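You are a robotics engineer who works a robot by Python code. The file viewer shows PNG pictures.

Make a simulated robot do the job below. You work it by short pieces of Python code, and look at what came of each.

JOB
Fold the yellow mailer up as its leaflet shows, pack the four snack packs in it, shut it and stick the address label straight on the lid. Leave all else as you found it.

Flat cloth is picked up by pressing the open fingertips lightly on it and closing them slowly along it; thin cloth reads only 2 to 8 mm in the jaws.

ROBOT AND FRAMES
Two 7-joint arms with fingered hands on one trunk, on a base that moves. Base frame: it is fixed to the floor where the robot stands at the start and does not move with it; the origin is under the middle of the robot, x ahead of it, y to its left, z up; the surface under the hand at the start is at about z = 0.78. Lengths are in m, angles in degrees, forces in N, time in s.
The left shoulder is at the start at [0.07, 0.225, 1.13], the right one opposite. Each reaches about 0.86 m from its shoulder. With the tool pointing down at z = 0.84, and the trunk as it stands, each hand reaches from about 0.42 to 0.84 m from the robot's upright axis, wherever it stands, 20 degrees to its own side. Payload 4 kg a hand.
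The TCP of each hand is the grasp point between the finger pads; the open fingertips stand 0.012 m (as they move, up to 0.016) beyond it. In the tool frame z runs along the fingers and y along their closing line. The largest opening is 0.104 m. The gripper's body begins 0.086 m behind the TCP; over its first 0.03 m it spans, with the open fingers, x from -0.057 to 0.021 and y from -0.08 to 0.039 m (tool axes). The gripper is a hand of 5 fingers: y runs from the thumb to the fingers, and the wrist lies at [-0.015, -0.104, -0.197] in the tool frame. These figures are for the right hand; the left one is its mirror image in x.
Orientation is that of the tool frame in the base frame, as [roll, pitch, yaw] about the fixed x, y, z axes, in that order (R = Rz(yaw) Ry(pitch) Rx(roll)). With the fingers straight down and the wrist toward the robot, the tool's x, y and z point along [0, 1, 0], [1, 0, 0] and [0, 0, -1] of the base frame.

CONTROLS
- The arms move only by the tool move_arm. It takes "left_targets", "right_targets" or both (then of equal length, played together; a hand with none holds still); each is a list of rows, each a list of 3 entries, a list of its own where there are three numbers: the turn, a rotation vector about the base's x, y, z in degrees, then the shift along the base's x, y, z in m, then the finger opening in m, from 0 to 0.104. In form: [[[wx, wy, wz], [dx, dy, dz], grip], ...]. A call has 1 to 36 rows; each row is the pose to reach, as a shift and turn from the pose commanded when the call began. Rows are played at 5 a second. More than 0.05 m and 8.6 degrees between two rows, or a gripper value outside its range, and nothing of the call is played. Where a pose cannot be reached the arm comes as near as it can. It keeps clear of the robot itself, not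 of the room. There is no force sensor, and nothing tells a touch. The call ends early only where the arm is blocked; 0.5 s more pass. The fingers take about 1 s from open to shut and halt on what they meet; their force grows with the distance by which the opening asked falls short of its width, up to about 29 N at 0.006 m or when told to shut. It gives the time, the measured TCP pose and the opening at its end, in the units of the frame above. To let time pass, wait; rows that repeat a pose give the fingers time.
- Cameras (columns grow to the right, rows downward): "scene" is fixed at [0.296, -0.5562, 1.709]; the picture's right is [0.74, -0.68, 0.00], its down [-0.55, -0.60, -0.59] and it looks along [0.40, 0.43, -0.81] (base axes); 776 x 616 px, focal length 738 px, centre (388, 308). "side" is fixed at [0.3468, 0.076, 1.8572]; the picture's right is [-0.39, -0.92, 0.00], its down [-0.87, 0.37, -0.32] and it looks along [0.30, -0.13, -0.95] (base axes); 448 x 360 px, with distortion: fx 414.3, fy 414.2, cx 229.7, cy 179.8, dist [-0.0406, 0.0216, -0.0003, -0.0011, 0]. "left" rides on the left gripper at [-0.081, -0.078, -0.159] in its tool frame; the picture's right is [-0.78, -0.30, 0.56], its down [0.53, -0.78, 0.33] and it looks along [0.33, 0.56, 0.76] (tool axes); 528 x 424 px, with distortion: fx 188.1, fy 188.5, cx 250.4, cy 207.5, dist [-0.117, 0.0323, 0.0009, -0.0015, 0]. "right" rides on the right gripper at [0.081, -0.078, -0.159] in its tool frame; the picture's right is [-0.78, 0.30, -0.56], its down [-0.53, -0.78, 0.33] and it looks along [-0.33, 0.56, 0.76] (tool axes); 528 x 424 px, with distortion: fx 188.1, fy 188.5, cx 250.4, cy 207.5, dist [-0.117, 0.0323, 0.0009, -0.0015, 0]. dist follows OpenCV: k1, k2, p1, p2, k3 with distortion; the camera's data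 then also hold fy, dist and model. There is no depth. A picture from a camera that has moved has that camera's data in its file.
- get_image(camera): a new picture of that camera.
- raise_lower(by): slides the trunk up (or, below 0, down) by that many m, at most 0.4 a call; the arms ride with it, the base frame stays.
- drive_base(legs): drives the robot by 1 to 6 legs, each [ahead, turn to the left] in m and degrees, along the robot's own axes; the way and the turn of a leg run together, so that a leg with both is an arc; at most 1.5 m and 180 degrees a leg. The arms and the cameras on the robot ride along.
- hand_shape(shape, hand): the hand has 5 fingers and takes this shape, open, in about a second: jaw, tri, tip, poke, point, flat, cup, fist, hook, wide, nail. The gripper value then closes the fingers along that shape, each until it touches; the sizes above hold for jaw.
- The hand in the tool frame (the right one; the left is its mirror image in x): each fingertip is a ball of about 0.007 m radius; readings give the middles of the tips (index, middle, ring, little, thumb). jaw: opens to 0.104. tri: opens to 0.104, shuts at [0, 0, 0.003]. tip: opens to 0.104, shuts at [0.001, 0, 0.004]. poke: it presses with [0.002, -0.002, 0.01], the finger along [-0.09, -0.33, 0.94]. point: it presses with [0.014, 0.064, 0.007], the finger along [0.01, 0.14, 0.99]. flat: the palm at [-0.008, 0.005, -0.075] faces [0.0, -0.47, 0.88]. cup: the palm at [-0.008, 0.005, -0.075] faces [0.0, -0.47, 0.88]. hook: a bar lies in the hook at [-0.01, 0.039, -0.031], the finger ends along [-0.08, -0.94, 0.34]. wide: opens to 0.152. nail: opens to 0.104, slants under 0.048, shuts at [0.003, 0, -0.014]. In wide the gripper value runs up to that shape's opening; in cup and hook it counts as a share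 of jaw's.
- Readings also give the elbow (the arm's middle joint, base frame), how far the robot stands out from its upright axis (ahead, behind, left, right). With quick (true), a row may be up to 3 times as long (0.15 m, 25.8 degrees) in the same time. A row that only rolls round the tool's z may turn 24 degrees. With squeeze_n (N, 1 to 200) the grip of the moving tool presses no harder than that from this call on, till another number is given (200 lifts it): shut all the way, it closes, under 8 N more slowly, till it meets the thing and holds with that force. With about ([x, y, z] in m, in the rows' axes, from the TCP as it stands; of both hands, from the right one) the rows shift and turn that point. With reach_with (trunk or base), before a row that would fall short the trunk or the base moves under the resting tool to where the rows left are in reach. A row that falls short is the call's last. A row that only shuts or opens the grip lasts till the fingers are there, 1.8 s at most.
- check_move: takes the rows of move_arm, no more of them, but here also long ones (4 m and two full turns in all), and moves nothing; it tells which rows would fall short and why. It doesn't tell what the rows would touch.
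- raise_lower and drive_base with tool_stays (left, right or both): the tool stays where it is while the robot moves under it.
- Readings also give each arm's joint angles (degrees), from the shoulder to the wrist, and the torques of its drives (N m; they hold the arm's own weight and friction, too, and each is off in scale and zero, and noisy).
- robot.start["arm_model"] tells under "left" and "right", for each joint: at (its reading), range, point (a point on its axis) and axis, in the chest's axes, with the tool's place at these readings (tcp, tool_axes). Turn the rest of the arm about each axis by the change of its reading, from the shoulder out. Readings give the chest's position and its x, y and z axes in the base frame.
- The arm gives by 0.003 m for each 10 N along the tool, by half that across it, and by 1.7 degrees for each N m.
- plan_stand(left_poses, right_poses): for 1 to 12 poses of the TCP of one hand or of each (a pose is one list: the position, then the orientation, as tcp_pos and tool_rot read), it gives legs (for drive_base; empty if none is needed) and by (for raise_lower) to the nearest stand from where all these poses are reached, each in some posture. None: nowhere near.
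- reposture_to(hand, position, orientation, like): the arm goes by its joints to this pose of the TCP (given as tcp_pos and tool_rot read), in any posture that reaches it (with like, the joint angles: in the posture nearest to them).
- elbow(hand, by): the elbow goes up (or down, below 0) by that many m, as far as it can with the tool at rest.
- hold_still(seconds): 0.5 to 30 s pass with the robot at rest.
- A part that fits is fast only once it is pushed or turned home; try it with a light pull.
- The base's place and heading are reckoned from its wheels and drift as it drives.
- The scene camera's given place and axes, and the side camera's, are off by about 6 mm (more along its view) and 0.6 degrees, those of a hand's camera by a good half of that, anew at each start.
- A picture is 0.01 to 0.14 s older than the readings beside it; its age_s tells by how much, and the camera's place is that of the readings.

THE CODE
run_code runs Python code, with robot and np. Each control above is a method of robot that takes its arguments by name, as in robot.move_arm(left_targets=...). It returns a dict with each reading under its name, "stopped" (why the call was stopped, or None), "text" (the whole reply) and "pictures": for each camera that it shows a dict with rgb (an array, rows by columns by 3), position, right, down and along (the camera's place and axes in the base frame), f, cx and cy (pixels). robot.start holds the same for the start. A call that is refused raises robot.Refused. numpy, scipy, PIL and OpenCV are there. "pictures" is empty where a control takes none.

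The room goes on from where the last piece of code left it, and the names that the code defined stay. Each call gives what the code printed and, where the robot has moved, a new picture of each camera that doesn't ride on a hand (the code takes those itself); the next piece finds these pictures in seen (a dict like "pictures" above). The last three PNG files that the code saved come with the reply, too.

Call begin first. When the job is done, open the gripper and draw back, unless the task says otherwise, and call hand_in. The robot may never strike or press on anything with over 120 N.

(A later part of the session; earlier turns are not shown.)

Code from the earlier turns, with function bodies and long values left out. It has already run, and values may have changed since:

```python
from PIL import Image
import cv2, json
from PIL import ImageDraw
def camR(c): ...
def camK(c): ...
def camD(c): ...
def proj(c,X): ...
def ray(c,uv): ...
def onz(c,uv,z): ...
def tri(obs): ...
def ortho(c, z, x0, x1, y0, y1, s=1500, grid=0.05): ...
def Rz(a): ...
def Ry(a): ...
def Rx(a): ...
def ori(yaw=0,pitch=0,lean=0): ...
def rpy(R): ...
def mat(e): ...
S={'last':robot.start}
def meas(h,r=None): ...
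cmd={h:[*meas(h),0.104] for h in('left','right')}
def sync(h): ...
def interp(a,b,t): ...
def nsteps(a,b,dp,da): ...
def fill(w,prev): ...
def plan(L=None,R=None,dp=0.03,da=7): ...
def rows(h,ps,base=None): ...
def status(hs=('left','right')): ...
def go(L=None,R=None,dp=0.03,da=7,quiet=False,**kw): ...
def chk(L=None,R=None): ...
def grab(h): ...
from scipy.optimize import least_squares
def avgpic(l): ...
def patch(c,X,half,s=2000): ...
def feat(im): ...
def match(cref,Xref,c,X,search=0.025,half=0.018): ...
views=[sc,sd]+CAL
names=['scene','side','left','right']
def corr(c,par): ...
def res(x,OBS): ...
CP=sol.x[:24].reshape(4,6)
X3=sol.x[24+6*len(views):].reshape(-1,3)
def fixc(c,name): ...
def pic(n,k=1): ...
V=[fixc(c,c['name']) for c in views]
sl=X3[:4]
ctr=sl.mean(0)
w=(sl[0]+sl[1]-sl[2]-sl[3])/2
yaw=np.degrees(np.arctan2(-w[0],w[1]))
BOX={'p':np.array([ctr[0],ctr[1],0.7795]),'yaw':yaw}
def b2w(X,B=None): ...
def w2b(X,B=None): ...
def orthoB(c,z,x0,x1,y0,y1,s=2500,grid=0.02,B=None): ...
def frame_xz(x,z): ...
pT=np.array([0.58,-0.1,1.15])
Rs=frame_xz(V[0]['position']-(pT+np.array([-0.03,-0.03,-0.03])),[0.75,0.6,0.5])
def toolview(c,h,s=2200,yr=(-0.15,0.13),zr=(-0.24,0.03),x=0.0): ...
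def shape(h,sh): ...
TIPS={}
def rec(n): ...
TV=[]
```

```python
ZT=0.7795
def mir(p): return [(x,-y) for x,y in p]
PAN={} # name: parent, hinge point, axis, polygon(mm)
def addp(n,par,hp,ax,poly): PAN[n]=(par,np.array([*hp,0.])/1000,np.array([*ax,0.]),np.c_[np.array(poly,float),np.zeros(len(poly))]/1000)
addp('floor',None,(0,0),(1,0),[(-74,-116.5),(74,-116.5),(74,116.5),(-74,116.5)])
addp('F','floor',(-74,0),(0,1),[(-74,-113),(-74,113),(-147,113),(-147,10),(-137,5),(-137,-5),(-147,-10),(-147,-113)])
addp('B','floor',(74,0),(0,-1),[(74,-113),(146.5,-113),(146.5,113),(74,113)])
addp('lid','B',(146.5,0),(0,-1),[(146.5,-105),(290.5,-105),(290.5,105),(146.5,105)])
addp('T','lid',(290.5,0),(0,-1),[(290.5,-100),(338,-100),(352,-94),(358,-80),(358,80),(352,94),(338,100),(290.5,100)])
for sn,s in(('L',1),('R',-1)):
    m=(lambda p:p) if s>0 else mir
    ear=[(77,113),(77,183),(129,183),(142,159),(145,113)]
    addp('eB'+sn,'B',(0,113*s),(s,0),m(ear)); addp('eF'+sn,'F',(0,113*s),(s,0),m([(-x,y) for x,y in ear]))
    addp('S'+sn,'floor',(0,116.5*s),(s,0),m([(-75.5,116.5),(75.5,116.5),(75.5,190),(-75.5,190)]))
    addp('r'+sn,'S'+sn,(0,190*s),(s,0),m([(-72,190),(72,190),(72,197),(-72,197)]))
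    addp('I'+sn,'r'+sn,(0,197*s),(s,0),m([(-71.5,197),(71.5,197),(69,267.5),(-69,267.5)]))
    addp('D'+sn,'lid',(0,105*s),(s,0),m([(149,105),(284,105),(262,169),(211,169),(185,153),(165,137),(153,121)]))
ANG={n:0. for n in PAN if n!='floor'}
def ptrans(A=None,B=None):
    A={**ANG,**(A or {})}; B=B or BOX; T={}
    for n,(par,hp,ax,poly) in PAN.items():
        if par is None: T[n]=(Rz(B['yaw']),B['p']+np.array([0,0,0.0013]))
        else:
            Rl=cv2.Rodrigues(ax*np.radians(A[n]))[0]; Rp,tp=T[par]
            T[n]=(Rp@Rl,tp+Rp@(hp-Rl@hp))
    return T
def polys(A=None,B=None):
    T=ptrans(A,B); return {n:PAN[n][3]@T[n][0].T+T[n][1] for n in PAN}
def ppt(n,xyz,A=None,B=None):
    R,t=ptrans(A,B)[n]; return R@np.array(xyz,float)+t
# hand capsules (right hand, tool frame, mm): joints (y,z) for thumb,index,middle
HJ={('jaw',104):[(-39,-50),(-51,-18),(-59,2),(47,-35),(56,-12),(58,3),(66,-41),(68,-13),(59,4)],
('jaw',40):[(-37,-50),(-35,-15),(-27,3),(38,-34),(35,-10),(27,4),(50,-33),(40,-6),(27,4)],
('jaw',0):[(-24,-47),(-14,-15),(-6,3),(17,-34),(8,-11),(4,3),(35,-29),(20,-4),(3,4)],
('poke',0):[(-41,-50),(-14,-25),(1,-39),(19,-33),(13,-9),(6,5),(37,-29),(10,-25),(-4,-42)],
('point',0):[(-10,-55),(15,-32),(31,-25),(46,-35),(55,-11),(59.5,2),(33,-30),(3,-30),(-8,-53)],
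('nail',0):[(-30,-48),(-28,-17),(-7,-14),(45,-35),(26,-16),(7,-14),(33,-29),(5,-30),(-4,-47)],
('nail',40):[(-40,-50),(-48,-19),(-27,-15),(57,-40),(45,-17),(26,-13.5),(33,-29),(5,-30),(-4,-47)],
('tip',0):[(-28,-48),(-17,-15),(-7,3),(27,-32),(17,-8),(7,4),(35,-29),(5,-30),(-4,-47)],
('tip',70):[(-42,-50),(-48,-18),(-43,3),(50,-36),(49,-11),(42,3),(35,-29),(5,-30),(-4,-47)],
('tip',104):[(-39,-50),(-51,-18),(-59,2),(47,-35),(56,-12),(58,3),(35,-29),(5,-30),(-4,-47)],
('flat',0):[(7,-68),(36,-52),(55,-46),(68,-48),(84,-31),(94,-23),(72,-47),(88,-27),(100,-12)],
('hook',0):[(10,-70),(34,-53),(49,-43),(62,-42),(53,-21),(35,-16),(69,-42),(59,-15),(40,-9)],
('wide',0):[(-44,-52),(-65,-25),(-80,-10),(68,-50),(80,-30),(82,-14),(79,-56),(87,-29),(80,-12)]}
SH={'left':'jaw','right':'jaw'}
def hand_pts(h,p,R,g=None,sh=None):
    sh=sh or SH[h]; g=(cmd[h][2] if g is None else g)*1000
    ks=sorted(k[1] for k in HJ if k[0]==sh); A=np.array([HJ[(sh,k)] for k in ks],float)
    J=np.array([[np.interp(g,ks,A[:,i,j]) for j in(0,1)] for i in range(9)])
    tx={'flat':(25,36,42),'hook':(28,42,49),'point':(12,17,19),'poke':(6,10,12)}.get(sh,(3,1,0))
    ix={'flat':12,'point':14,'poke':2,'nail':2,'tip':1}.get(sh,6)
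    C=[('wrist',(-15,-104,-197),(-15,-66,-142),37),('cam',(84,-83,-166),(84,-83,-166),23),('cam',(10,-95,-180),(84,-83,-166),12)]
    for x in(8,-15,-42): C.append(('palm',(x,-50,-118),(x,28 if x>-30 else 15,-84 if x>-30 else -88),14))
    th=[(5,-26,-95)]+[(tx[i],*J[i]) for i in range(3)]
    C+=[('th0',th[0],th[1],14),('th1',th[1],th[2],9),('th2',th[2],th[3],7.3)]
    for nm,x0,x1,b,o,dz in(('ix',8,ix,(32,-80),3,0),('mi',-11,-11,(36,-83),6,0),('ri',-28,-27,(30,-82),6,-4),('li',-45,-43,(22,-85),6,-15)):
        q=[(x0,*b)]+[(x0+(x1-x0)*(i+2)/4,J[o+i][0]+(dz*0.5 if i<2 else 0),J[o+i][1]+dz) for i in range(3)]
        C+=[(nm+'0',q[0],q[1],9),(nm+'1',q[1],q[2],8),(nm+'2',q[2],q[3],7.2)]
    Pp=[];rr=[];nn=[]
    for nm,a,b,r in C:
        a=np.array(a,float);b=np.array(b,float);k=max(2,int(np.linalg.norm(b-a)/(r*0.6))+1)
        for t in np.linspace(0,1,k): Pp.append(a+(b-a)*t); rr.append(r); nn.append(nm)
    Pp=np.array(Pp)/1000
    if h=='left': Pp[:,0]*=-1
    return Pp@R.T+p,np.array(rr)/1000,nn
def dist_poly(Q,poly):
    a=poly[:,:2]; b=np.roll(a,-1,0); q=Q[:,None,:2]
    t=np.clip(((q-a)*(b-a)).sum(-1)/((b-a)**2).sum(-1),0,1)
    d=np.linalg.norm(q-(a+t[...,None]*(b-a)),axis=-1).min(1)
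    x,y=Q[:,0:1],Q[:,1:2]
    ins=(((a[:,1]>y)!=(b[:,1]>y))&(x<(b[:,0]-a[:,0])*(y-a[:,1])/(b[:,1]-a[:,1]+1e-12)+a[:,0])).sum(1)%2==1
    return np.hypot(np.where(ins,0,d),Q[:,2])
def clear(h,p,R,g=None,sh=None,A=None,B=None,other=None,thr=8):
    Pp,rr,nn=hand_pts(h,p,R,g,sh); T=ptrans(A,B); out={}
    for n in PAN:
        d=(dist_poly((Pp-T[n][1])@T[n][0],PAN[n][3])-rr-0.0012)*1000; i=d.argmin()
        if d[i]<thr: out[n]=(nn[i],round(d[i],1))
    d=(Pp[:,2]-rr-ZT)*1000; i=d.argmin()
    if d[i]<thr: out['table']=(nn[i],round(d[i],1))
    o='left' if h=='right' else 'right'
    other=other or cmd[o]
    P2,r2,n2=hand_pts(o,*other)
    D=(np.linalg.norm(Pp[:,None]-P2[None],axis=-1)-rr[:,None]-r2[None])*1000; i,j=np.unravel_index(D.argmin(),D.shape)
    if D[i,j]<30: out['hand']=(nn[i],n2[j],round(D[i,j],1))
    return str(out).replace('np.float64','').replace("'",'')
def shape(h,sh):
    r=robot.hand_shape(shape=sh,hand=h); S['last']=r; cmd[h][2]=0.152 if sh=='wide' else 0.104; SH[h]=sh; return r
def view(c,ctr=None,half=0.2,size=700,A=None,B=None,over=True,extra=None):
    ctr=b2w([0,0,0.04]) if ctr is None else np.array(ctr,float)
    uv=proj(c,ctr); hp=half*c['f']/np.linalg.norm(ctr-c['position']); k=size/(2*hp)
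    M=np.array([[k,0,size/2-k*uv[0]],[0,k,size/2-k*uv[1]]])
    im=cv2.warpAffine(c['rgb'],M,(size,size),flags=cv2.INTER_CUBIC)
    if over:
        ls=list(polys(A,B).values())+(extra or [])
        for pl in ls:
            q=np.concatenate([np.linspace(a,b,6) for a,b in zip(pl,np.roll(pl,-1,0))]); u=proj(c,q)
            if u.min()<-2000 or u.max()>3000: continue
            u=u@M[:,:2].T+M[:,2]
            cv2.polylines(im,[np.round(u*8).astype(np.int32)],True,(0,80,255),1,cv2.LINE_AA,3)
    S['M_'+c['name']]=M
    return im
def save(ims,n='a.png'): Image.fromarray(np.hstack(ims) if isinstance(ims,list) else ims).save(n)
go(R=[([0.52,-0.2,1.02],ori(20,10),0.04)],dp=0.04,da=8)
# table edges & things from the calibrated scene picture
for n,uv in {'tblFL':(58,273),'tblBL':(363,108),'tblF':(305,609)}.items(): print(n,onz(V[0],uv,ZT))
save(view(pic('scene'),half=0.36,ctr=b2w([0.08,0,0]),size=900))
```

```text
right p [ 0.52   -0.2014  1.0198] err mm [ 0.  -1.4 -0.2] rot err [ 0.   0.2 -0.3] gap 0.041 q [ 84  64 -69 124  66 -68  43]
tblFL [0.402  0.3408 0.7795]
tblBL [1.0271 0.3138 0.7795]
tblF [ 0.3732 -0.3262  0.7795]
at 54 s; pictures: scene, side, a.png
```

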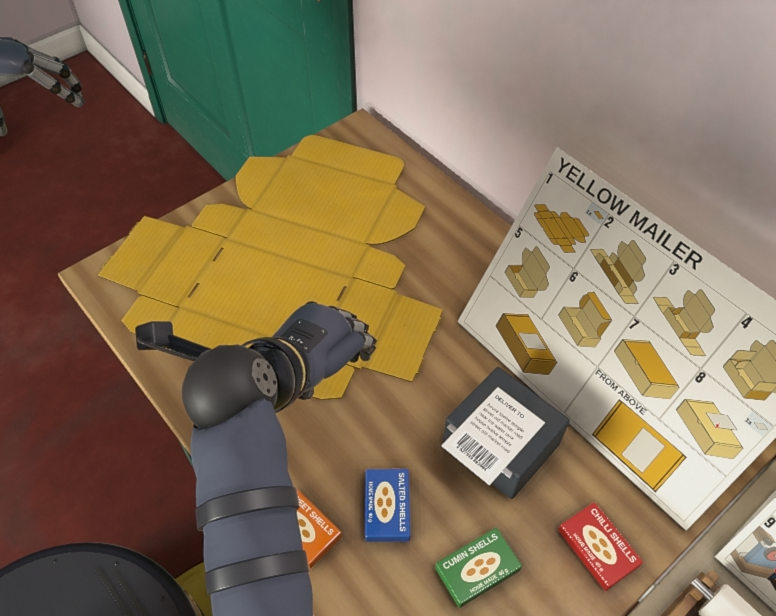

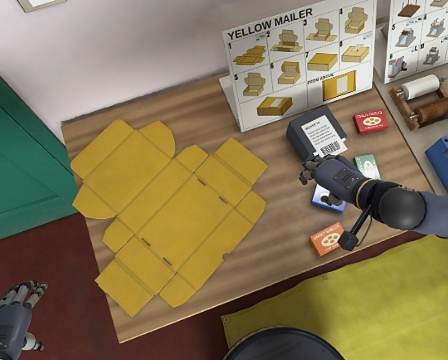

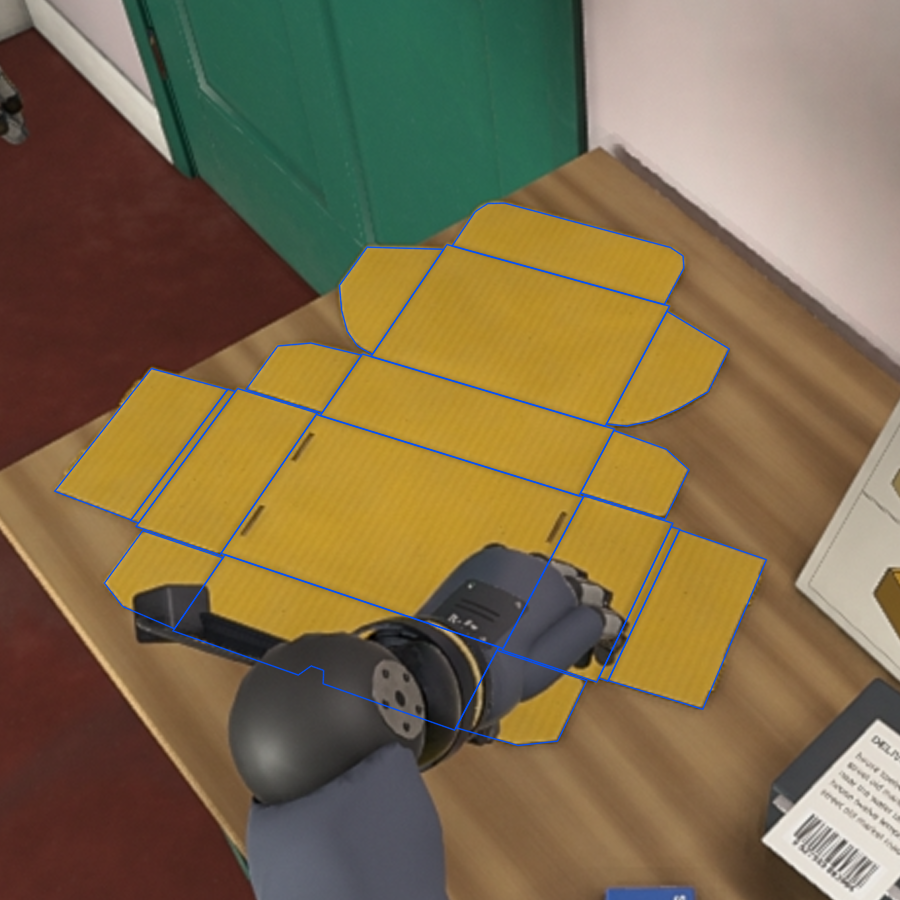

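```python
AM=robot.start['arm_model']
def fk(h,q,r=None):
    r=r or S['last']; m=AM[h]; R=np.eye(3); t=np.zeros(3); pts=[];axs=[]
    for i in range(7):
        p=np.array(m['point'][i]); a=np.array(m['axis'][i]); a=a/np.linalg.norm(a)
        pts.append(R@p+t); axs.append(R@a)
        Rl=cv2.Rodrigues(a*np.radians(q[i]-m['at'][i]))[0]; t=t+R@(p-Rl@p); R=R@Rl
    c=np.array(r['chest position']); 
    return R@np.array(m['tcp'])+t+c,R@np.array(m['tool_axes']).T,np.array(pts)+c,np.array(axs)
def jac(h,q):
    p,R,pts,axs=fk(h,q); return np.vstack([np.cross(axs,p-pts).T,axs.T])
def force(h,tau0):
    r=S['last']; J=jac(h,r[h+'_joint angles'])[:3]
    w=1/np.array([1,1,.6,.6,.2,.2,.2])
    return -np.linalg.lstsq(J.T*w[:,None],(np.array(r[h+'_joint torques'])-tau0)*w,rcond=None)[0]
def tau(h): return np.array(S['last'][h+'_joint torques'])
def tipsw(h):
    p,R=meas(h); return np.array(S['last'][h+'_fingertips'])@R.T+p
RL=ori(BOX['yaw']-90,-1); pL=b2w([0.0,0.0,0]); 
print(chk(L=[([pL[0],pL[1],0.9],RL,0.07),([pL[0],pL[1],0.79],RL)]))
go(L=[([pL[0],pL[1],0.9],RL,0.07),([pL[0],pL[1],0.81],RL)],R=[([0.48,-0.28,1.0],ori(20,10))],dp=0.04,da=8)
go(L=[([pL[0],pL[1],0.799],)],dp=0.005)
t0=tau('left')
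for z in np.arange(0.797,0.7895,-0.001):
    go(L=[([pL[0],pL[1],z],)],quiet=True)
    p,R=meas('left'); print('%.4f'%z,'dz %.1f'%((p[2]-z)*1000),'F',np.round(force('left',t0),1),'tips z',tipsw('left')[:,2]-0.007,np.array(S['last']['left_fingertips'])[[1,4],1:].ravel())
```

```text
every row is in reach
left fingertips at the last pose, as now bent (base frame): [[0.645, 0.029, 0.786], [0.661, 0.035, 0.785], [0.677, 0.042, 0.789], [0.689, 0.051, 0.808], [0.599, 0.136, 0.789]]
left p [0.625  0.0842 0.8086] err mm [-0.   0.8 -1.4] rot err [-0.1 -0.   0.2] gap 0.0702 q [ 48  16 -34  73  58 -78 -36]
right p [ 0.4793 -0.2813  0.9999] err mm [-0.7 -1.3 -0.1] rot err [ 0.1  0.3 -0.2] gap 0.041 q [ 78  83 -68 129  72 -57  32]
left p [0.6241 0.0827 0.7992] err mm [-0.9 -0.7  0.2] rot err [-0.  -0.1  0.2] gap 0.0702 q [ 48  16 -34  72  58 -77 -37]
0.7970 dz 0.7 F [-0.6  1.   1. ] tips z [0.7857 0.7864 0.7902 0.8017 0.7888] [ 0.0415  0.0037 -0.0419  0.0026]
0.7960 dz -0.9 F [-0.7  0.4  0.4] tips z [0.7831 0.7837 0.7875 0.799  0.7862] [ 0.0415  0.0037 -0.0419  0.0026]
0.7950 dz -0.2 F [-0.1  0.6  1.6] tips z [0.7829 0.7833 0.7874 0.7989 0.7858] [ 0.0412  0.0039 -0.0419  0.0026]
0.7940 dz 0.7 F [0.3 0.2 1.5] tips z [0.7828 0.783  0.7873 0.7988 0.7854] [ 0.0416  0.0041 -0.0432  0.0029]
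0.7930 dz 1.6 F [-1.   1.1  5.1] tips z [0.7828 0.783  0.7872 0.7987 0.7852] [ 0.0416  0.0041 -0.0432  0.0029]
0.7920 dz 3.0 F [-0.8  0.3  5.7] tips z [0.7833 0.7836 0.7879 0.7995 0.7855] [ 0.0406  0.0041 -0.0432  0.0029]
0.7910 dz 3.8 F [-0.2  0.7  6.6] tips z [0.7832 0.7835 0.7878 0.7994 0.7851] [ 0.0406  0.0041 -0.0432  0.0029]
0.7900 dz 4.7 F [-0.4  1.3  8.8] tips z [0.7832 0.7835 0.7878 0.7994 0.7849] [ 0.0406  0.0041 -0.0432  0.0029]
at 62 s; pictures: scene, side
```

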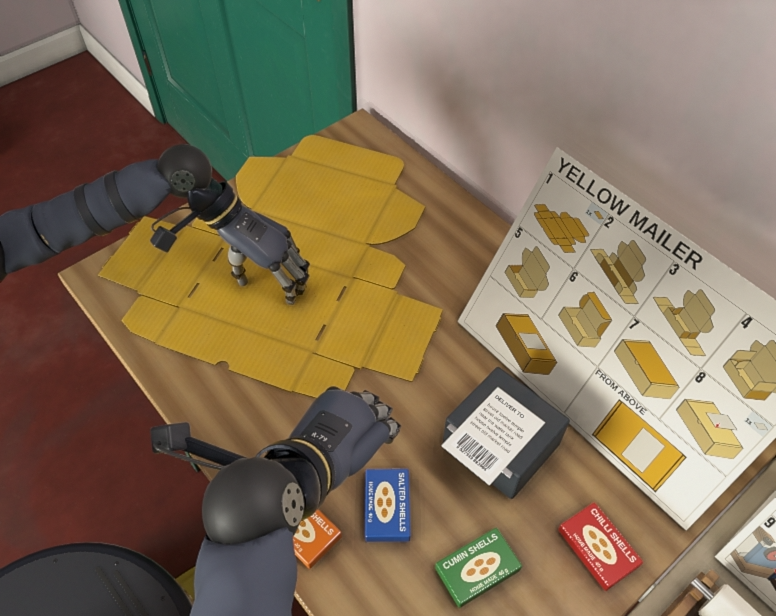

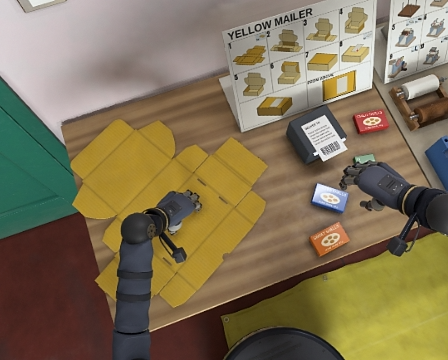

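```python
RL2=ori(-90,-1)
print(chk(L=[([0.58,0.083,0.79],RL2)]))
go(L=[([0.58,0.083,0.79],RL2)],dp=0.006,da=2.5)
print(tipsw('left'))
BOX={'p':np.array([0.58,0.083,ZT]),'yaw':0.}
save(view(pic('scene'),half=0.36,ctr=b2w([0.08,0,0]),size=800))
```

```text
every row is in reach
left fingertips at the last pose, as now bent (base frame): [[0.574, 0.041, 0.785], [0.591, 0.042, 0.785], [0.607, 0.041, 0.789], [0.623, 0.04, 0.801], [0.58, 0.126, 0.788]]
left p [0.5813 0.0819 0.7937] err mm [ 1.3 -1.1  3.7] rot err [-0.8 -0.6  0.6] gap 0.07 q [ 48  17 -36  71  70 -86 -60]
[[0.5757 0.0393 0.7892]
 [0.5929 0.0414 0.7896]
 [0.6082 0.0408 0.7939]
 [0.6248 0.0393 0.8056]
 [0.5805 0.1251 0.7909]]
at 65 s; pictures: scene, side, a.png
```

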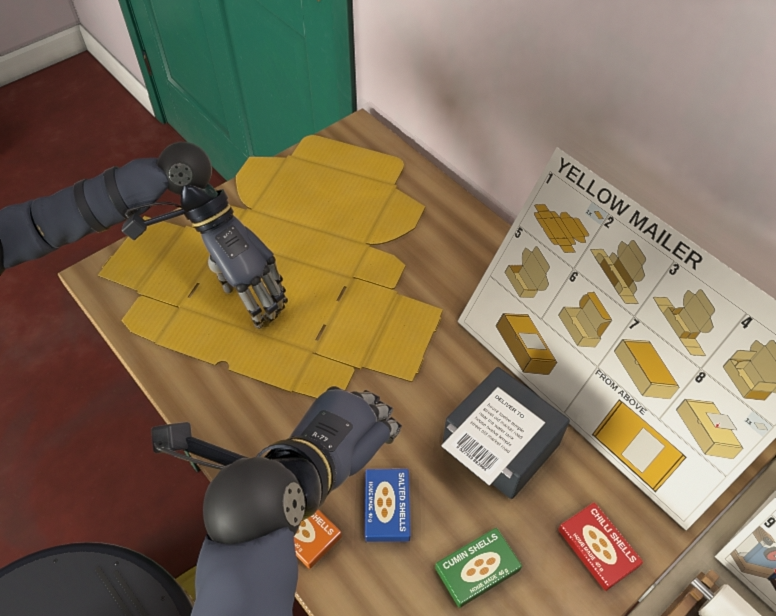

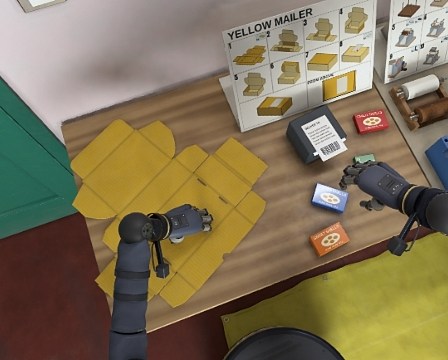

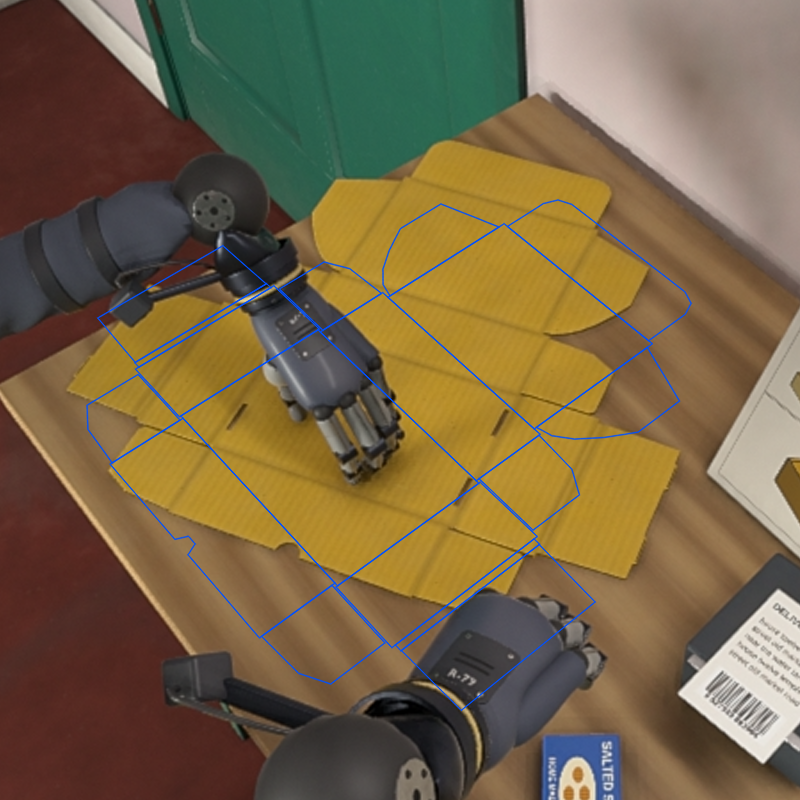

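```python
BOX={'p':np.array([ctr[0],ctr[1],ZT]),'yaw':yaw}
def bo(y=0,p=0,l=0): return ori(BOX['yaw']+y,p,l)
def bp(x,y,z): return b2w([x/1000,y/1000,z/1000])
def at(pt,R,loc):  # TCP pose that puts tool point loc (mm) at world pt
    return np.array(pt)-R@(np.array(loc,float)/1000)
go(L=[(meas('left')[0]+[0,0,0.015],),(bp(20,35,30),bo(-90,-1),0.05),(bp(20,35,17),),(bp(20,35,10),)],dp=0.015)
shape('right','nail'); go(R=[(None,None,0.04)],quiet=True)
TH=np.array(S['last']['right_fingertips'][4])*1000; print(TH)
Rn=bo(0,8); 
w=[(at(bp(-170,-55,80),Rn,TH),Rn),(at(bp(-170,-55,16),Rn,TH),Rn)]
print(chk(R=w)); print(clear('right',*w[-1]))
go(R=w,dp=0.03)
t0=tau('right')
for z in np.arange(13,5.5,-1):
    go(R=[(at(bp(-170,-55,z),Rn,TH),)],quiet=True)
    p,R=meas('right'); print(z,'dz %.1f'%((p[2]-cmd['right'][0][2])*1000),'F',np.round(force('right',t0),1),'tips z',(tipsw('right')[[0,4],2]-ZT)*1000)
    if p[2]-cmd['right'][0][2]>0.0018: break
save(cv2.resize(pic('right')['rgb'],None,fx=2,fy=2,interpolation=cv2.INTER_CUBIC))
```

```text
left p [0.6282 0.1222 0.7949] err mm [ 0.7 -1.4  5.4] rot err [-0.4 -0.2  0.3] gap 0.0497 q [ 47  20 -32  71  61 -77 -41]
[  0.2 -28.  -15. ]
every row is in reach
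right fingertips at the last pose, as now bent (base frame): [[0.545, -0.016, 0.802], [0.518, -0.041, 0.831], [0.521, -0.057, 0.838], [0.524, -0.068, 0.845], [0.496, -0.041, 0.796]]
{}
right p [ 0.5253 -0.0285  0.7834] err mm [ 1.6 -0.4 -1.1] rot err [ 0.1  0.2 -0. ] gap 0.0405 q [ 60  34 -85 109  25 -60  60]
13.0 dz 1.5 F [-1.5 -1.1  1.8] tips z [20.2063 14.5098]
12.0 dz -0.5 F [-0.6 -0.7  0.9] tips z [17.2063 11.5098]
11.0 dz 0.1 F [-0.1 -0.   0.6] tips z [16.8063 11.1098]
10.0 dz -0.7 F [-1.3 -0.9  1.7] tips z [15.0063  9.3098]
9.0 dz -0.1 F [0.2 0.3 0. ] tips z [14.6063  8.9098]
8.0 dz -0.5 F [-0.7 -0.7  2. ] tips z [13.2063  7.5098]
7.0 dz 0.4 F [-1.3 -1.3  4.6] tips z [13.1063  7.4098]
6.0 dz 1.5 F [ 0.5 -0.5  3.6] tips z [13.2063  7.5098]
at 78 s; pictures: scene, side, a.png
```

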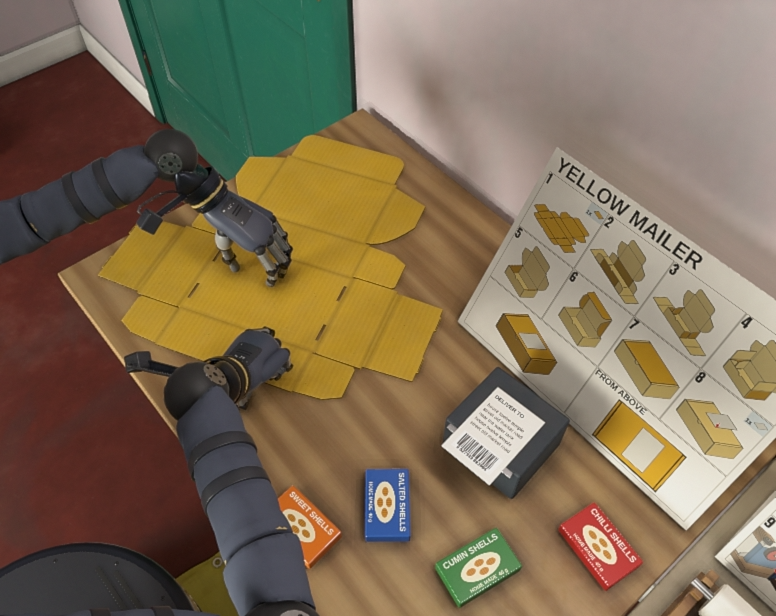

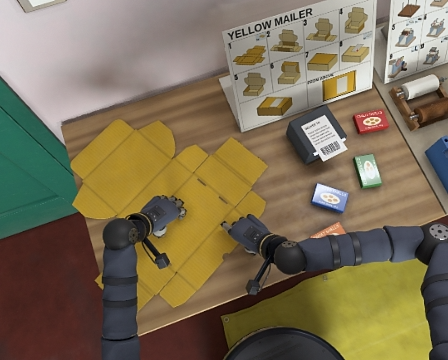

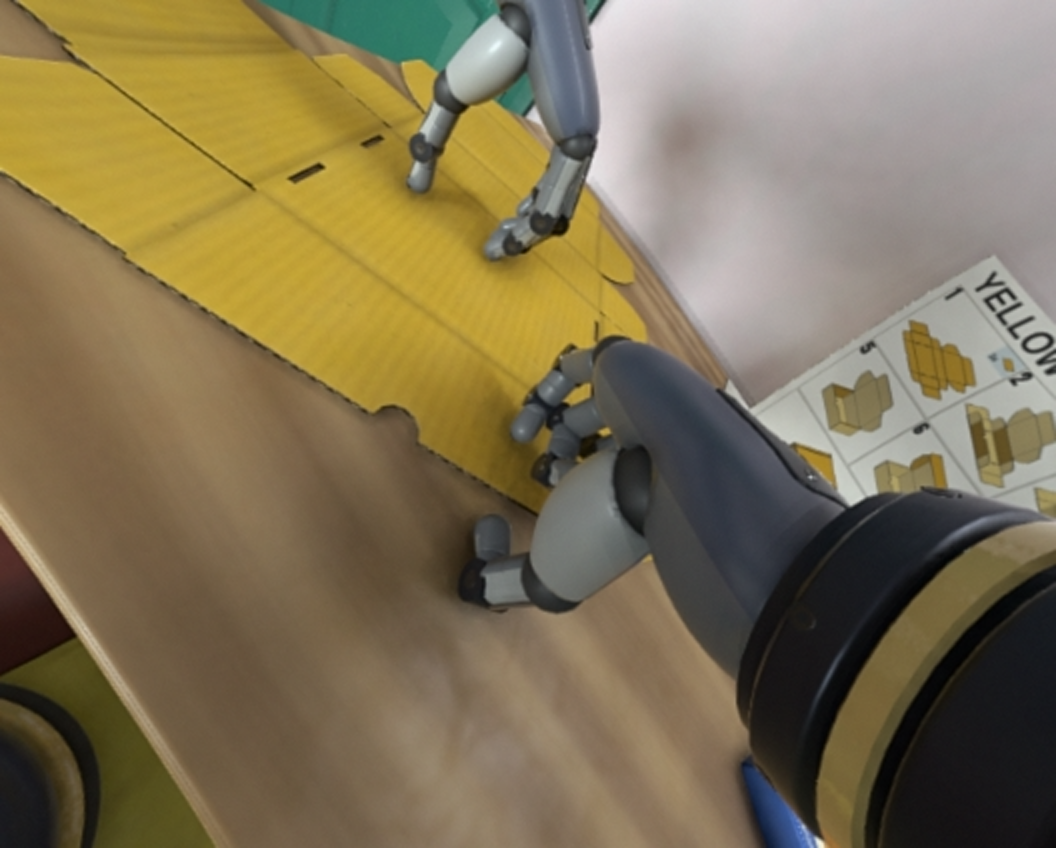

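```python
def crop(c,X,half=70,k=3):
    uv=proj(c,X); M=np.array([[k,0,k*(half-uv[0])],[0,k,k*(half-uv[1])]],float)
    return cv2.warpAffine(c['rgb'],M,(2*half*k,2*half*k),flags=cv2.INTER_CUBIC)
ims=[]
for x in (-153,-147,-141):
    go(R=[(at(bp(x,-55,5.5),Rn,TH),)],dp=0.003,quiet=True)
    print(x,'F',np.round(force('right',t0),1),'thumb',w2b(tipsw('right')[4])*1000)
    ims.append(crop(pic('right'),tipsw('right')[4]))
save(ims)
```

```text
-153 F [-3.  -2.3  6.4] thumb [-153.9995  -53.6669    8.8338]
-147 F [-5.7 -5.4  7.4] thumb [-150.9284  -51.1459    7.8734]
-141 F [-7.4 -3.7  6.6] thumb [-142.3255  -50.8309    9.7265]
at 82 s; pictures: scene, side, a.png
```

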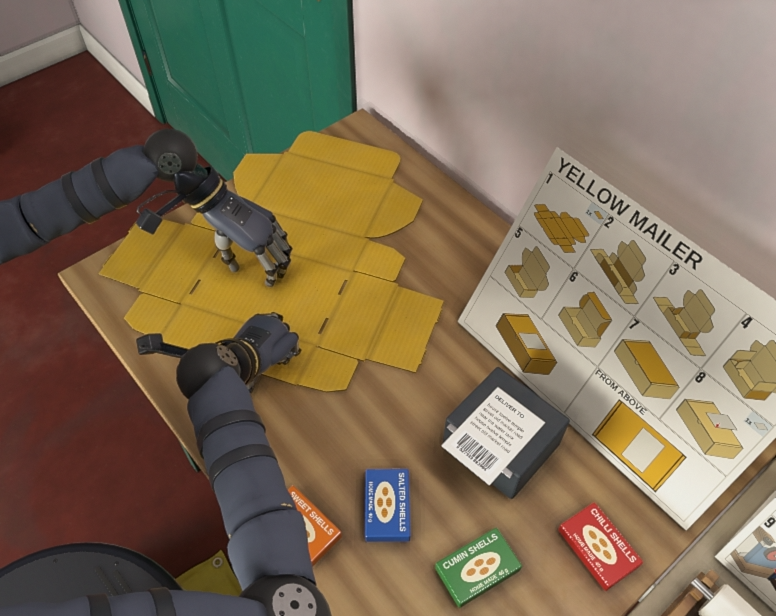

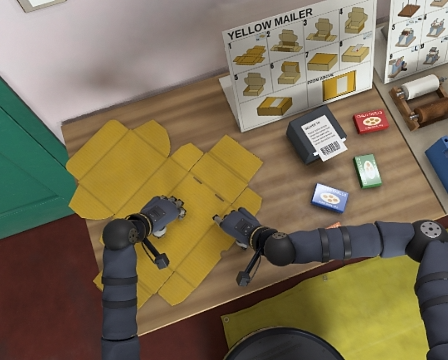

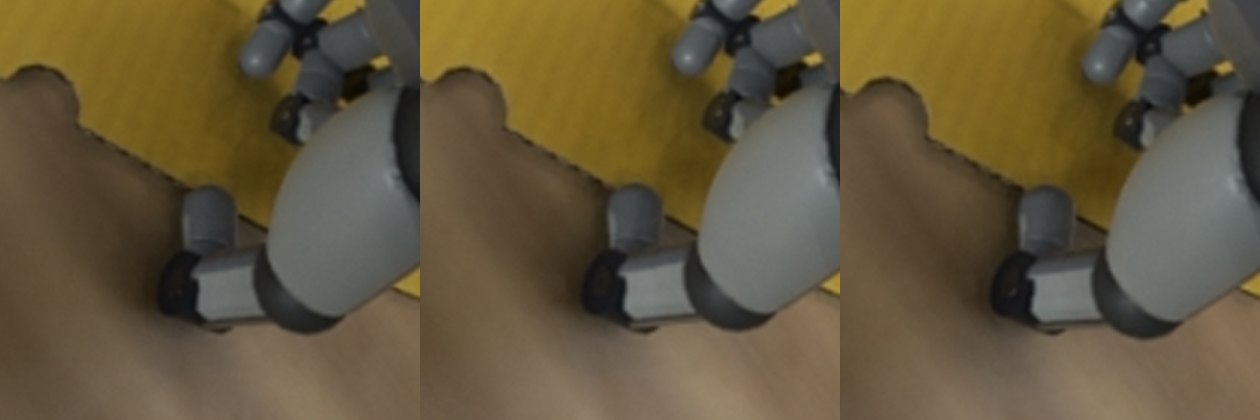

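```python
ims=[]
for x,z in ((-140.5,11),(-139.5,17),(-137,26)):
    go(R=[(at(bp(x,-55,z),Rn,TH),)],dp=0.002,quiet=True)
    print(x,'F',np.round(force('right',t0),1),'thumb',w2b(tipsw('right')[4])*1000)
    ims.append(crop(pic('right'),tipsw('right')[4]))
save(ims)
```

```text
-140.5 F [-2.6 -0.8 -0.6] thumb [-142.3084  -52.5598   10.7925]
-139.5 F [ 0.1  0.5 -0.7] thumb [-138.7134  -52.6276   17.1139]
-137 F [ 0.   0.1 -0.4] thumb [-136.8299  -53.5564   26.2139]
at 85 s; pictures: scene, side, a.png
```

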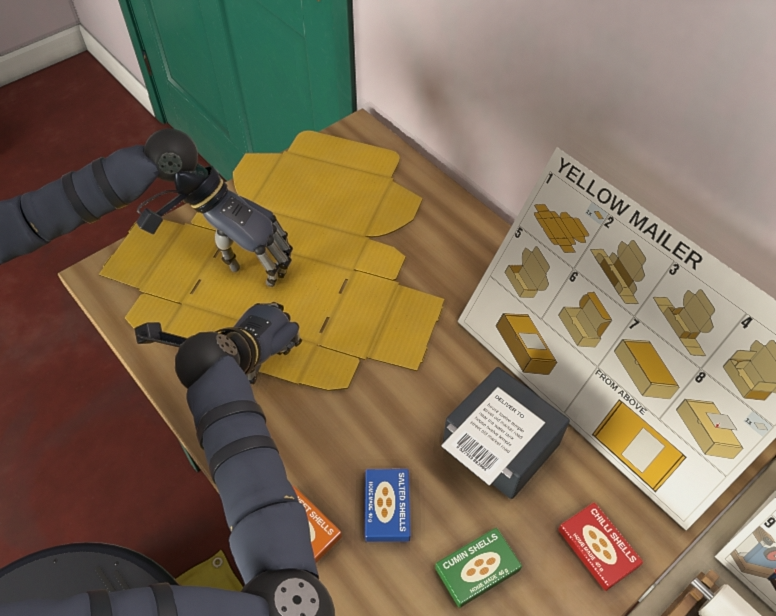

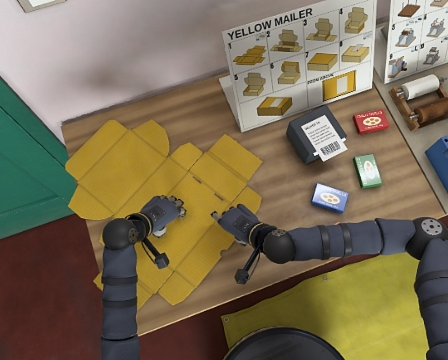

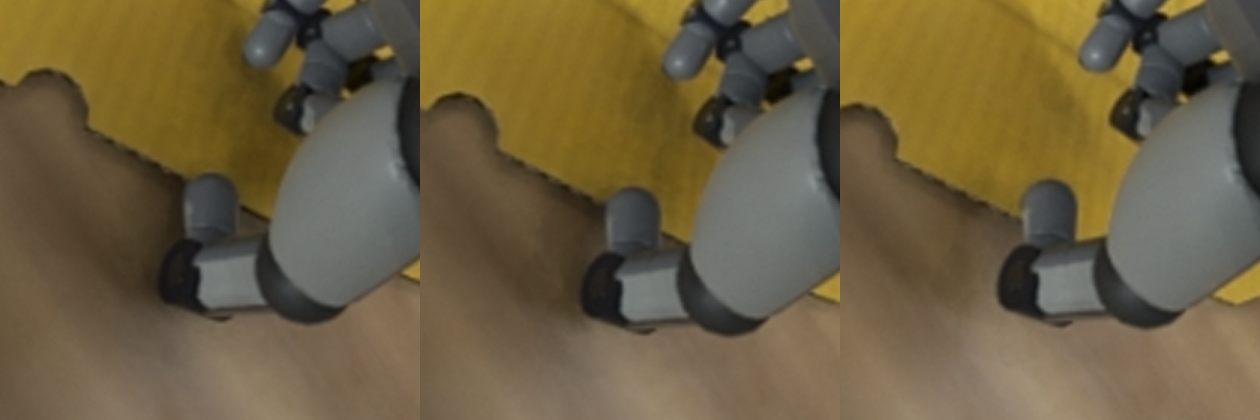

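```python
def classes(c):
    f=cv2.GaussianBlur(c['rgb'].astype(np.float32),(0,0),0.6); s=f.sum(-1)+8
    ch=(f[...,1]-f[...,2])/s; rg=(f[...,0]-f[...,1])/s
    Y=np.clip((ch-0.14)/0.07,0,1)*(rg>0.045)*(rg<0.22)
    rob=((f[...,0]-f[...,2])/s<0.07)&(np.abs(rg)<0.06)
    return f,Y,rob
def robmask(c):
    m=np.zeros(c['rgb'].shape[:2],np.uint8)
    for h in('left','right'):
        Pp,rr,nn=hand_pts(h,*c['hands'][h]); uv=proj(c,Pp); d=(Pp-c['position'])@c['along']
        for u,r_,dd,n in zip(uv,rr,d,nn):
            if dd>0.03 and abs(u).max()<3000 and not(n=='cam' and c['name']==h): cv2.circle(m,(int(u[0]),int(u[1])),int((r_)*c['f']/dd)+1,1,-1)
    return m>0
def pic(n,k=1):
    l=[robot.get_image(camera=n)['pictures'][n] for i in range(k)]
    c=fixc(avgpic(l),n); c['hands']={h:(*meas(h),cmd[h][2],SH[h]) for h in cmd}; return c
def unpack(x,keys,A0,B0):
    A=dict(A0); B={'p':B0['p'].copy(),'yaw':B0['yaw']}
    for k,v in zip(keys,x):
        if k=='x': B['p'][0]+=v/1000
        elif k=='y': B['p'][1]+=v/1000
        elif k=='yaw': B['yaw']+=v*0.4
        else: A[k]+=v
    return A,B
def samples():
    out=[]
    for n,(par,hp,ax,poly) in PAN.items():
        for a,b in zip(poly,np.roll(poly,-1,0)):
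            L=np.linalg.norm(b-a); k=int(L/0.007)
            for t in (np.arange(k)+.5)/max(k,1): out.append((n,a+(b-a)*t,(b-a)/L))
    return out
SMP=samples(); SN=np.array([s[0] for s in SMP]); SP=np.array([s[1] for s in SMP]); SD=np.array([s[2] for s in SMP])
def spts(T,Pl):
    X=np.zeros_like(Pl)
    for n in PAN: m=SN==n; X[m]=Pl[m]@T[n][0].T+T[n][1]
    return X
def visible(X,o,T):
    v=np.ones(len(X),bool)
    for n in PAN:
        Q=(X-T[n][1])@T[n][0]; O=(o-T[n][1])@T[n][0]
        cr=(Q[:,2]*O[2]<0)&(np.abs(Q[:,2])>0.0015)
        t=Q[:,2]/(Q[:,2]-O[2]+1e-12); H=Q+t[:,None]*(O-Q); H[:,2]=0
        v&=~(cr&(dist_poly(H,PAN[n][3])<1e-6))
    return v
def fit(cams,keys=('x','y','yaw'),rng=(8,5,3,2),keep=True,pr=True):
    global BOX
    A0,B0=dict(ANG),BOX; x=np.zeros(len(keys)); D=[]
    for c in cams:
        f,Y,rob=classes(c); rob=cv2.dilate((rob&(f.sum(-1)<430)).astype(np.uint8),np.ones((3,3)))>0
        D.append((np.log(f+20),Y,(rob|robmask(c)).astype(np.float32)))
    for rg in rng:
        A,B=unpack(x,keys,A0,B0); T=ptrans(A,B); X=spts(T,SP); X2=spts(T,SP+SD*0.002); ob=[]
        for c,(lf,Y,rob) in zip(cams,D):
            u=proj(c,X); tg=proj(c,X2)-u; nr=np.c_[-tg[:,1],tg[:,0]]/(np.linalg.norm(tg,axis=1,keepdims=True)+1e-9)
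            H,W=Y.shape; ok=visible(X,c['position'],T)&(u[:,0]>5)&(u[:,0]<W-5)&(u[:,1]>5)&(u[:,1]<H-5)
            ss=np.arange(-rg-1,rg+1.01,0.5); G=(u[:,None]+ss[None,:,None]*nr[:,None]).astype(np.float32)
            rm=lambda I:cv2.remap(I,G[...,0],G[...,1],cv2.INTER_LINEAR)
            pf,py,prb=rm(lf),rm(Y.astype(np.float32)),rm(rob)
            g=np.linalg.norm(pf[:,4:]-pf[:,:-4],axis=-1)*(np.maximum(py[:,4:],py[:,:-4])>0.5)*(np.maximum(prb[:,4:],prb[:,:-4])<0.1)
            s2=ss[2:-2]; gw=g*np.exp(-0.5*(s2/(rg*0.9))**2); j=gw.argmax(1); gm=g[np.arange(len(j)),j]
            wt=np.where(np.abs(s2[None]-s2[j][:,None])<1.1,g**3,0); off=(wt*s2).sum(1)/(wt.sum(1)+1e-12)
            ok&=gm>0.13
            ob.append((c,ok,(u+off[:,None]*nr)[ok],nr[ok],np.clip(gm[ok]/0.35,0,1)))
        def rs(x):
            A,B=unpack(x,keys,A0,B0); X=spts(ptrans(A,B),SP)
            return np.concatenate([((proj(c,X[ok])-t)*nr).sum(1)*w for c,ok,t,nr,w in ob]+[x*0.02])
        so=least_squares(rs,x,loss='cauchy',f_scale=max(0.6,rg/4),diff_step=None,max_nfev=12); x=so.x
    A,B=unpack(x,keys,A0,B0)
    if keep: BOX=B; ANG.update(A)
    if pr: print('fit',B['p'][:2],'yaw %.1f'%B['yaw'],{k:round(float(A[k]),1) for k in keys if k in A},'med %.2f n %d'%(np.median(np.abs(so.fun)),len(so.fun)))
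    return A,B
def coarse(cams,keys,span,passes=2):
    global BOX
    D=[]
    for c in cams:
        f,Y,rob=classes(c); W=(1-2*Y)*~((rob&(f.sum(-1)<430))|robmask(c)&(Y<0.5)); D.append(W.astype(np.float32))
    def cost(A,B):
        pl=polys(A,B); t=0
        for c,W in zip(cams,D):
            m=np.zeros(W.shape,np.uint8)
            for q in pl.values():
                u=proj(c,q)
                if np.abs(u).max()<3000: cv2.fillPoly(m,[np.round(u*8).astype(np.int32)],1,8,3)
            t+=W[m>0].sum()*(700/c['f'])**2*np.linalg.norm(c['position']-B['p'])**2
        return t
    for ps in range(passes):
        for i,k in enumerate(keys):
            sp=(span[i] if hasattr(span,'__len__') else span)/(2**ps); vs=np.linspace(-sp,sp,15)
            cs=[cost(*unpack([v],[k],ANG,BOX))+abs(v)*0.3 for v in vs]
            A,BOX=unpack([vs[int(np.argmin(cs))]],[k],ANG,BOX); ANG.update(A)
def look(keys=('x','y','yaw'),span=None,cams=('scene','side'),show=('scene',),half=0.3,size=700,ctr=None,over=True):
    C={n:pic(n,2 if n in('scene','side') else 1) for n in set(cams)|set(show)}; S['C']=C
    if span is not None: coarse([C[n] for n in cams if n in('scene','side')],keys,span,3)
    if keys: fit([C[n] for n in cams],keys)
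    if show: save([view(C[n],ctr=ctr,half=half,size=size,over=over) if n in('scene','side') else fullview(C[n],size,over) for n in show])
    return C
def fullview(c,size=700,over=True):
    k=size/424; im=cv2.resize(c['rgb'],(int(528*k),size),interpolation=cv2.INTER_CUBIC)
    S['M_'+c['name']]=np.array([[k,0,(k-1)/2],[0,k,(k-1)/2]])
    if over:
        T=ptrans(); X=spts(T,SP); v=visible(X,c['position'],T)
        for u in proj(c,X[v]):
            if np.abs(u).max()<2000: cv2.circle(im,(int((u[0]+.5)*k),int((u[1]+.5)*k)),1,(0,80,255),-1)
    return im
C=look(span=10,half=0.34)
```

```text
fit [0.6349 0.0911] yaw 28.1 {} med 0.33 n 1210
at 85 s; pictures: a.png
```

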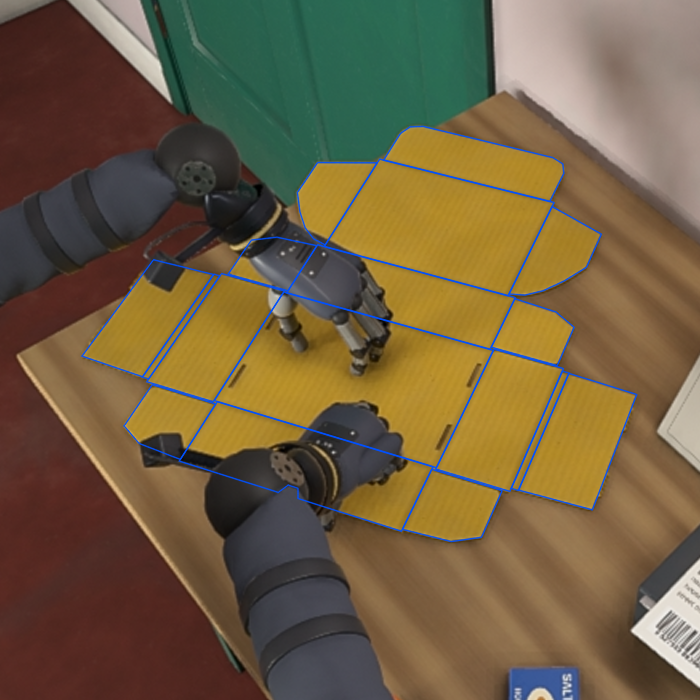

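```python
go(L=[(cmd['left'][0]-[0,0,0.002],)],dp=0.002)
Rn=bo(0,2.5)
go(R=[(at(bp(-165,-25,22),Rn,TH),Rn,0.046)],dp=0.02,quiet=True)
TH=np.array(S['last']['right_fingertips'][4])*1000; print(S['last']['right_fingertips'])
print(clear('right',at(bp(-160,-25,8),Rn,TH),Rn))
go(R=[(at(bp(-162,-25,14),Rn,TH),)],dp=0.01,quiet=True); t0=tau('right')
def rep(h='right',i=4):
    print('F',np.round(force(h,t0),1),'tip',np.round(w2b(tipsw(h)[i])*1000,1),'err',np.round((meas(h)[0]-cmd[h][0])@Rz(BOX['yaw'])*1000,1))
ims=[];ims2=[]
for x,z in((-162,6.5),(-154,6.5),(-149,6.5),(-147.5,11),(-145,17),(-141,25)):
    go(R=[(at(bp(x,-25,z),Rn,TH),)],dp=0.002,quiet=True); rep()
    if x>-150: ims.append(crop(pic('right'),tipsw('right')[4],50,3)); ims2.append(crop(pic('left'),tipsw('right')[4],30,5))
save(np.vstack([np.hstack(ims),np.hstack(ims2)]))
```

```text
left p [0.6276 0.1214 0.7951] err mm [ 0.1 -2.2  7.6] rot err [-0.5 -0.5  0.2] gap 0.0504 q [ 47  20 -32  71  61 -77 -41]
[[0.0008, 0.0296, -0.0149], [-0.0095, -0.0042, -0.0473], [-0.0252, -0.0071, -0.055], [-0.0357, -0.0074, -0.0618], [0.0013, -0.0311, -0.0156]]
{floor: (ix1, (6.0)), F: (ix2, (-1.3)), table: (th2, (0.3))}
F [ 1.9 -0.1  4. ] tip [-161.3  -25.7    8.8] err [ 0.8 -0.6  2.4]
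F [-1.7 -0.4  5.7] tip [-155.1  -24.4    9.2] err [-1.   0.6  2.9]
F [-7.  -3.8  8.1] tip [-153.3  -25.6    8.3] err [-3.  -0.2  4.1]
F [-3.2 -2.  -0.8] tip [-149.9  -25.9   10.4] err [-2.2 -0.9  1. ]
F [-3.  -1.7 -3.6] tip [-148.7  -24.6   14.8] err [-4.1  0.4 -1.7]
F [ 1.4  1.3 -2.3] tip [-139.6  -27.1   24.1] err [ 0.6 -0.9  0.3]
at 95 s; pictures: scene, side, a.png
```

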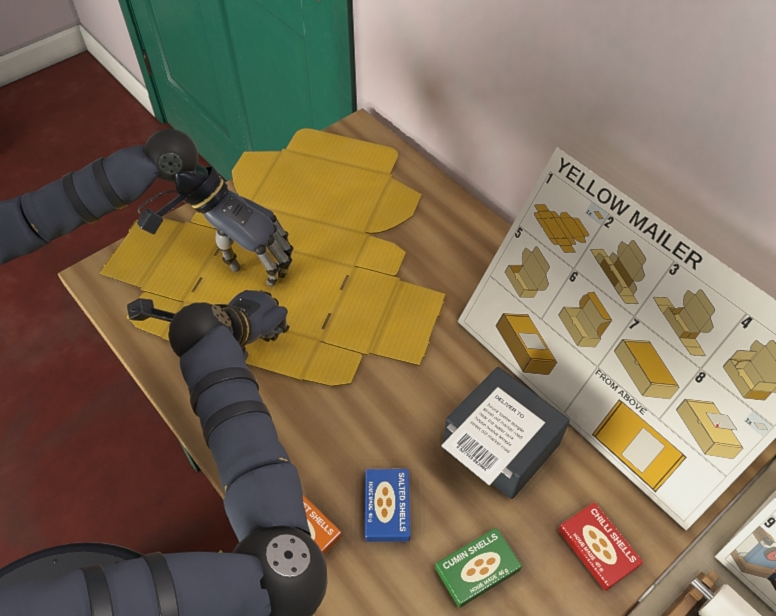

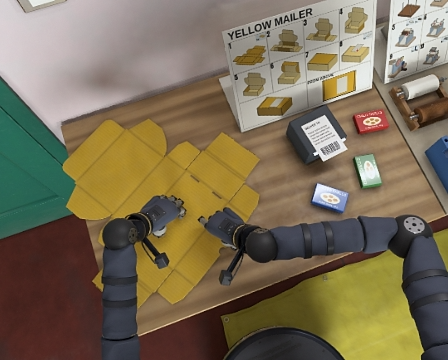

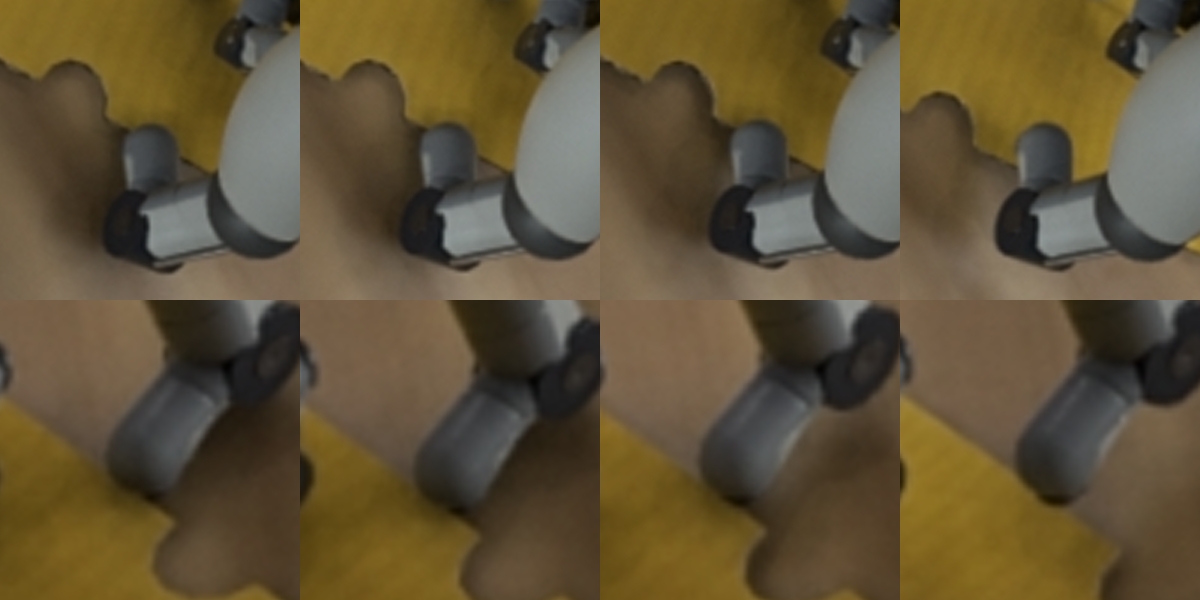

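```python
go(R=[(cmd['right'][0]+[0,0,0.06],),([0.48,-0.25,0.95],ori(20,10))],L=[(cmd['left'][0]+[0,0,0.04],)],quiet=True)
shape('left','tip'); print(S['last']['left_fingertips'])
look(span=6,show=())
RL=bo(-90,2)
go(L=[(bp(40,0,30),RL),(bp(40,0,16),)],dp=0.01); t0=tau('left')
go(L=[(bp(40,0,8.5),)],dp=0.003); print(force('left',t0),(tipsw('left')[[0,4],2]-ZT)*1000)
def dragto(h,p,yaw,dp=0.006,da=2.5):
    global BOX
    Rd=Rz(yaw-BOX['yaw']); n=max(1,int(abs(yaw-BOX['yaw'])/5)); P0=BOX['p']; P1=np.array([p[0],p[1],ZT]); w=[]
    for t in np.linspace(0,1,n+1)[1:]:
        Rd=Rz((yaw-BOX['yaw'])*t); w.append((P0+(P1-P0)*t+Rd@(cmd[h][0]-P0),Rd@cmd[h][1]))
    a={'L' if h=='left' else 'R':w}; tx=chk(**a)
    if not tx.startswith('every'): print(tx); raise RuntimeError('reach')
    go(**a,dp=dp,da=da); BOX={'p':P1,'yaw':yaw}
dragto('left',(0.60,0.11),10)
C=look(span=16,half=0.34)
```

```text
[[-0.0001, 0.0577, 0.0028], [0.0094, -0.0041, -0.0424], [0.026, -0.0075, -0.0508], [0.0367, -0.0087, -0.0569], [0.0004, -0.0589, 0.0024]]
fit [0.64   0.0939] yaw 28.9 {} med 0.31 n 1298
left p [0.6753 0.1131 0.7958] err mm [ 0.3 -0.2  0.3] rot err [ 0.  -0.1  0.1] gap 0.0956 q [ 53  14 -31  57  61 -72 -46]
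left p [0.6755 0.1118 0.7908] err mm [ 0.5 -1.5  2.8] rot err [ 0.1 -0.   0.1] gap 0.0956 q [ 53  14 -32  56  61 -72 -46]
[-0.5036  0.0802  5.9398] [10.4144  8.6093]
left p [0.6398 0.1151 0.7928] err mm [ 0.4 -1.8  4.8] rot err [ 0.4 -0.1 -0.2] gap 0.092 q [ 53  15 -32  56  69 -82 -64]
fit [0.6391 0.0944] yaw 28.9 {} med 0.31 n 1271
at 107 s; pictures: scene, side, a.png
```

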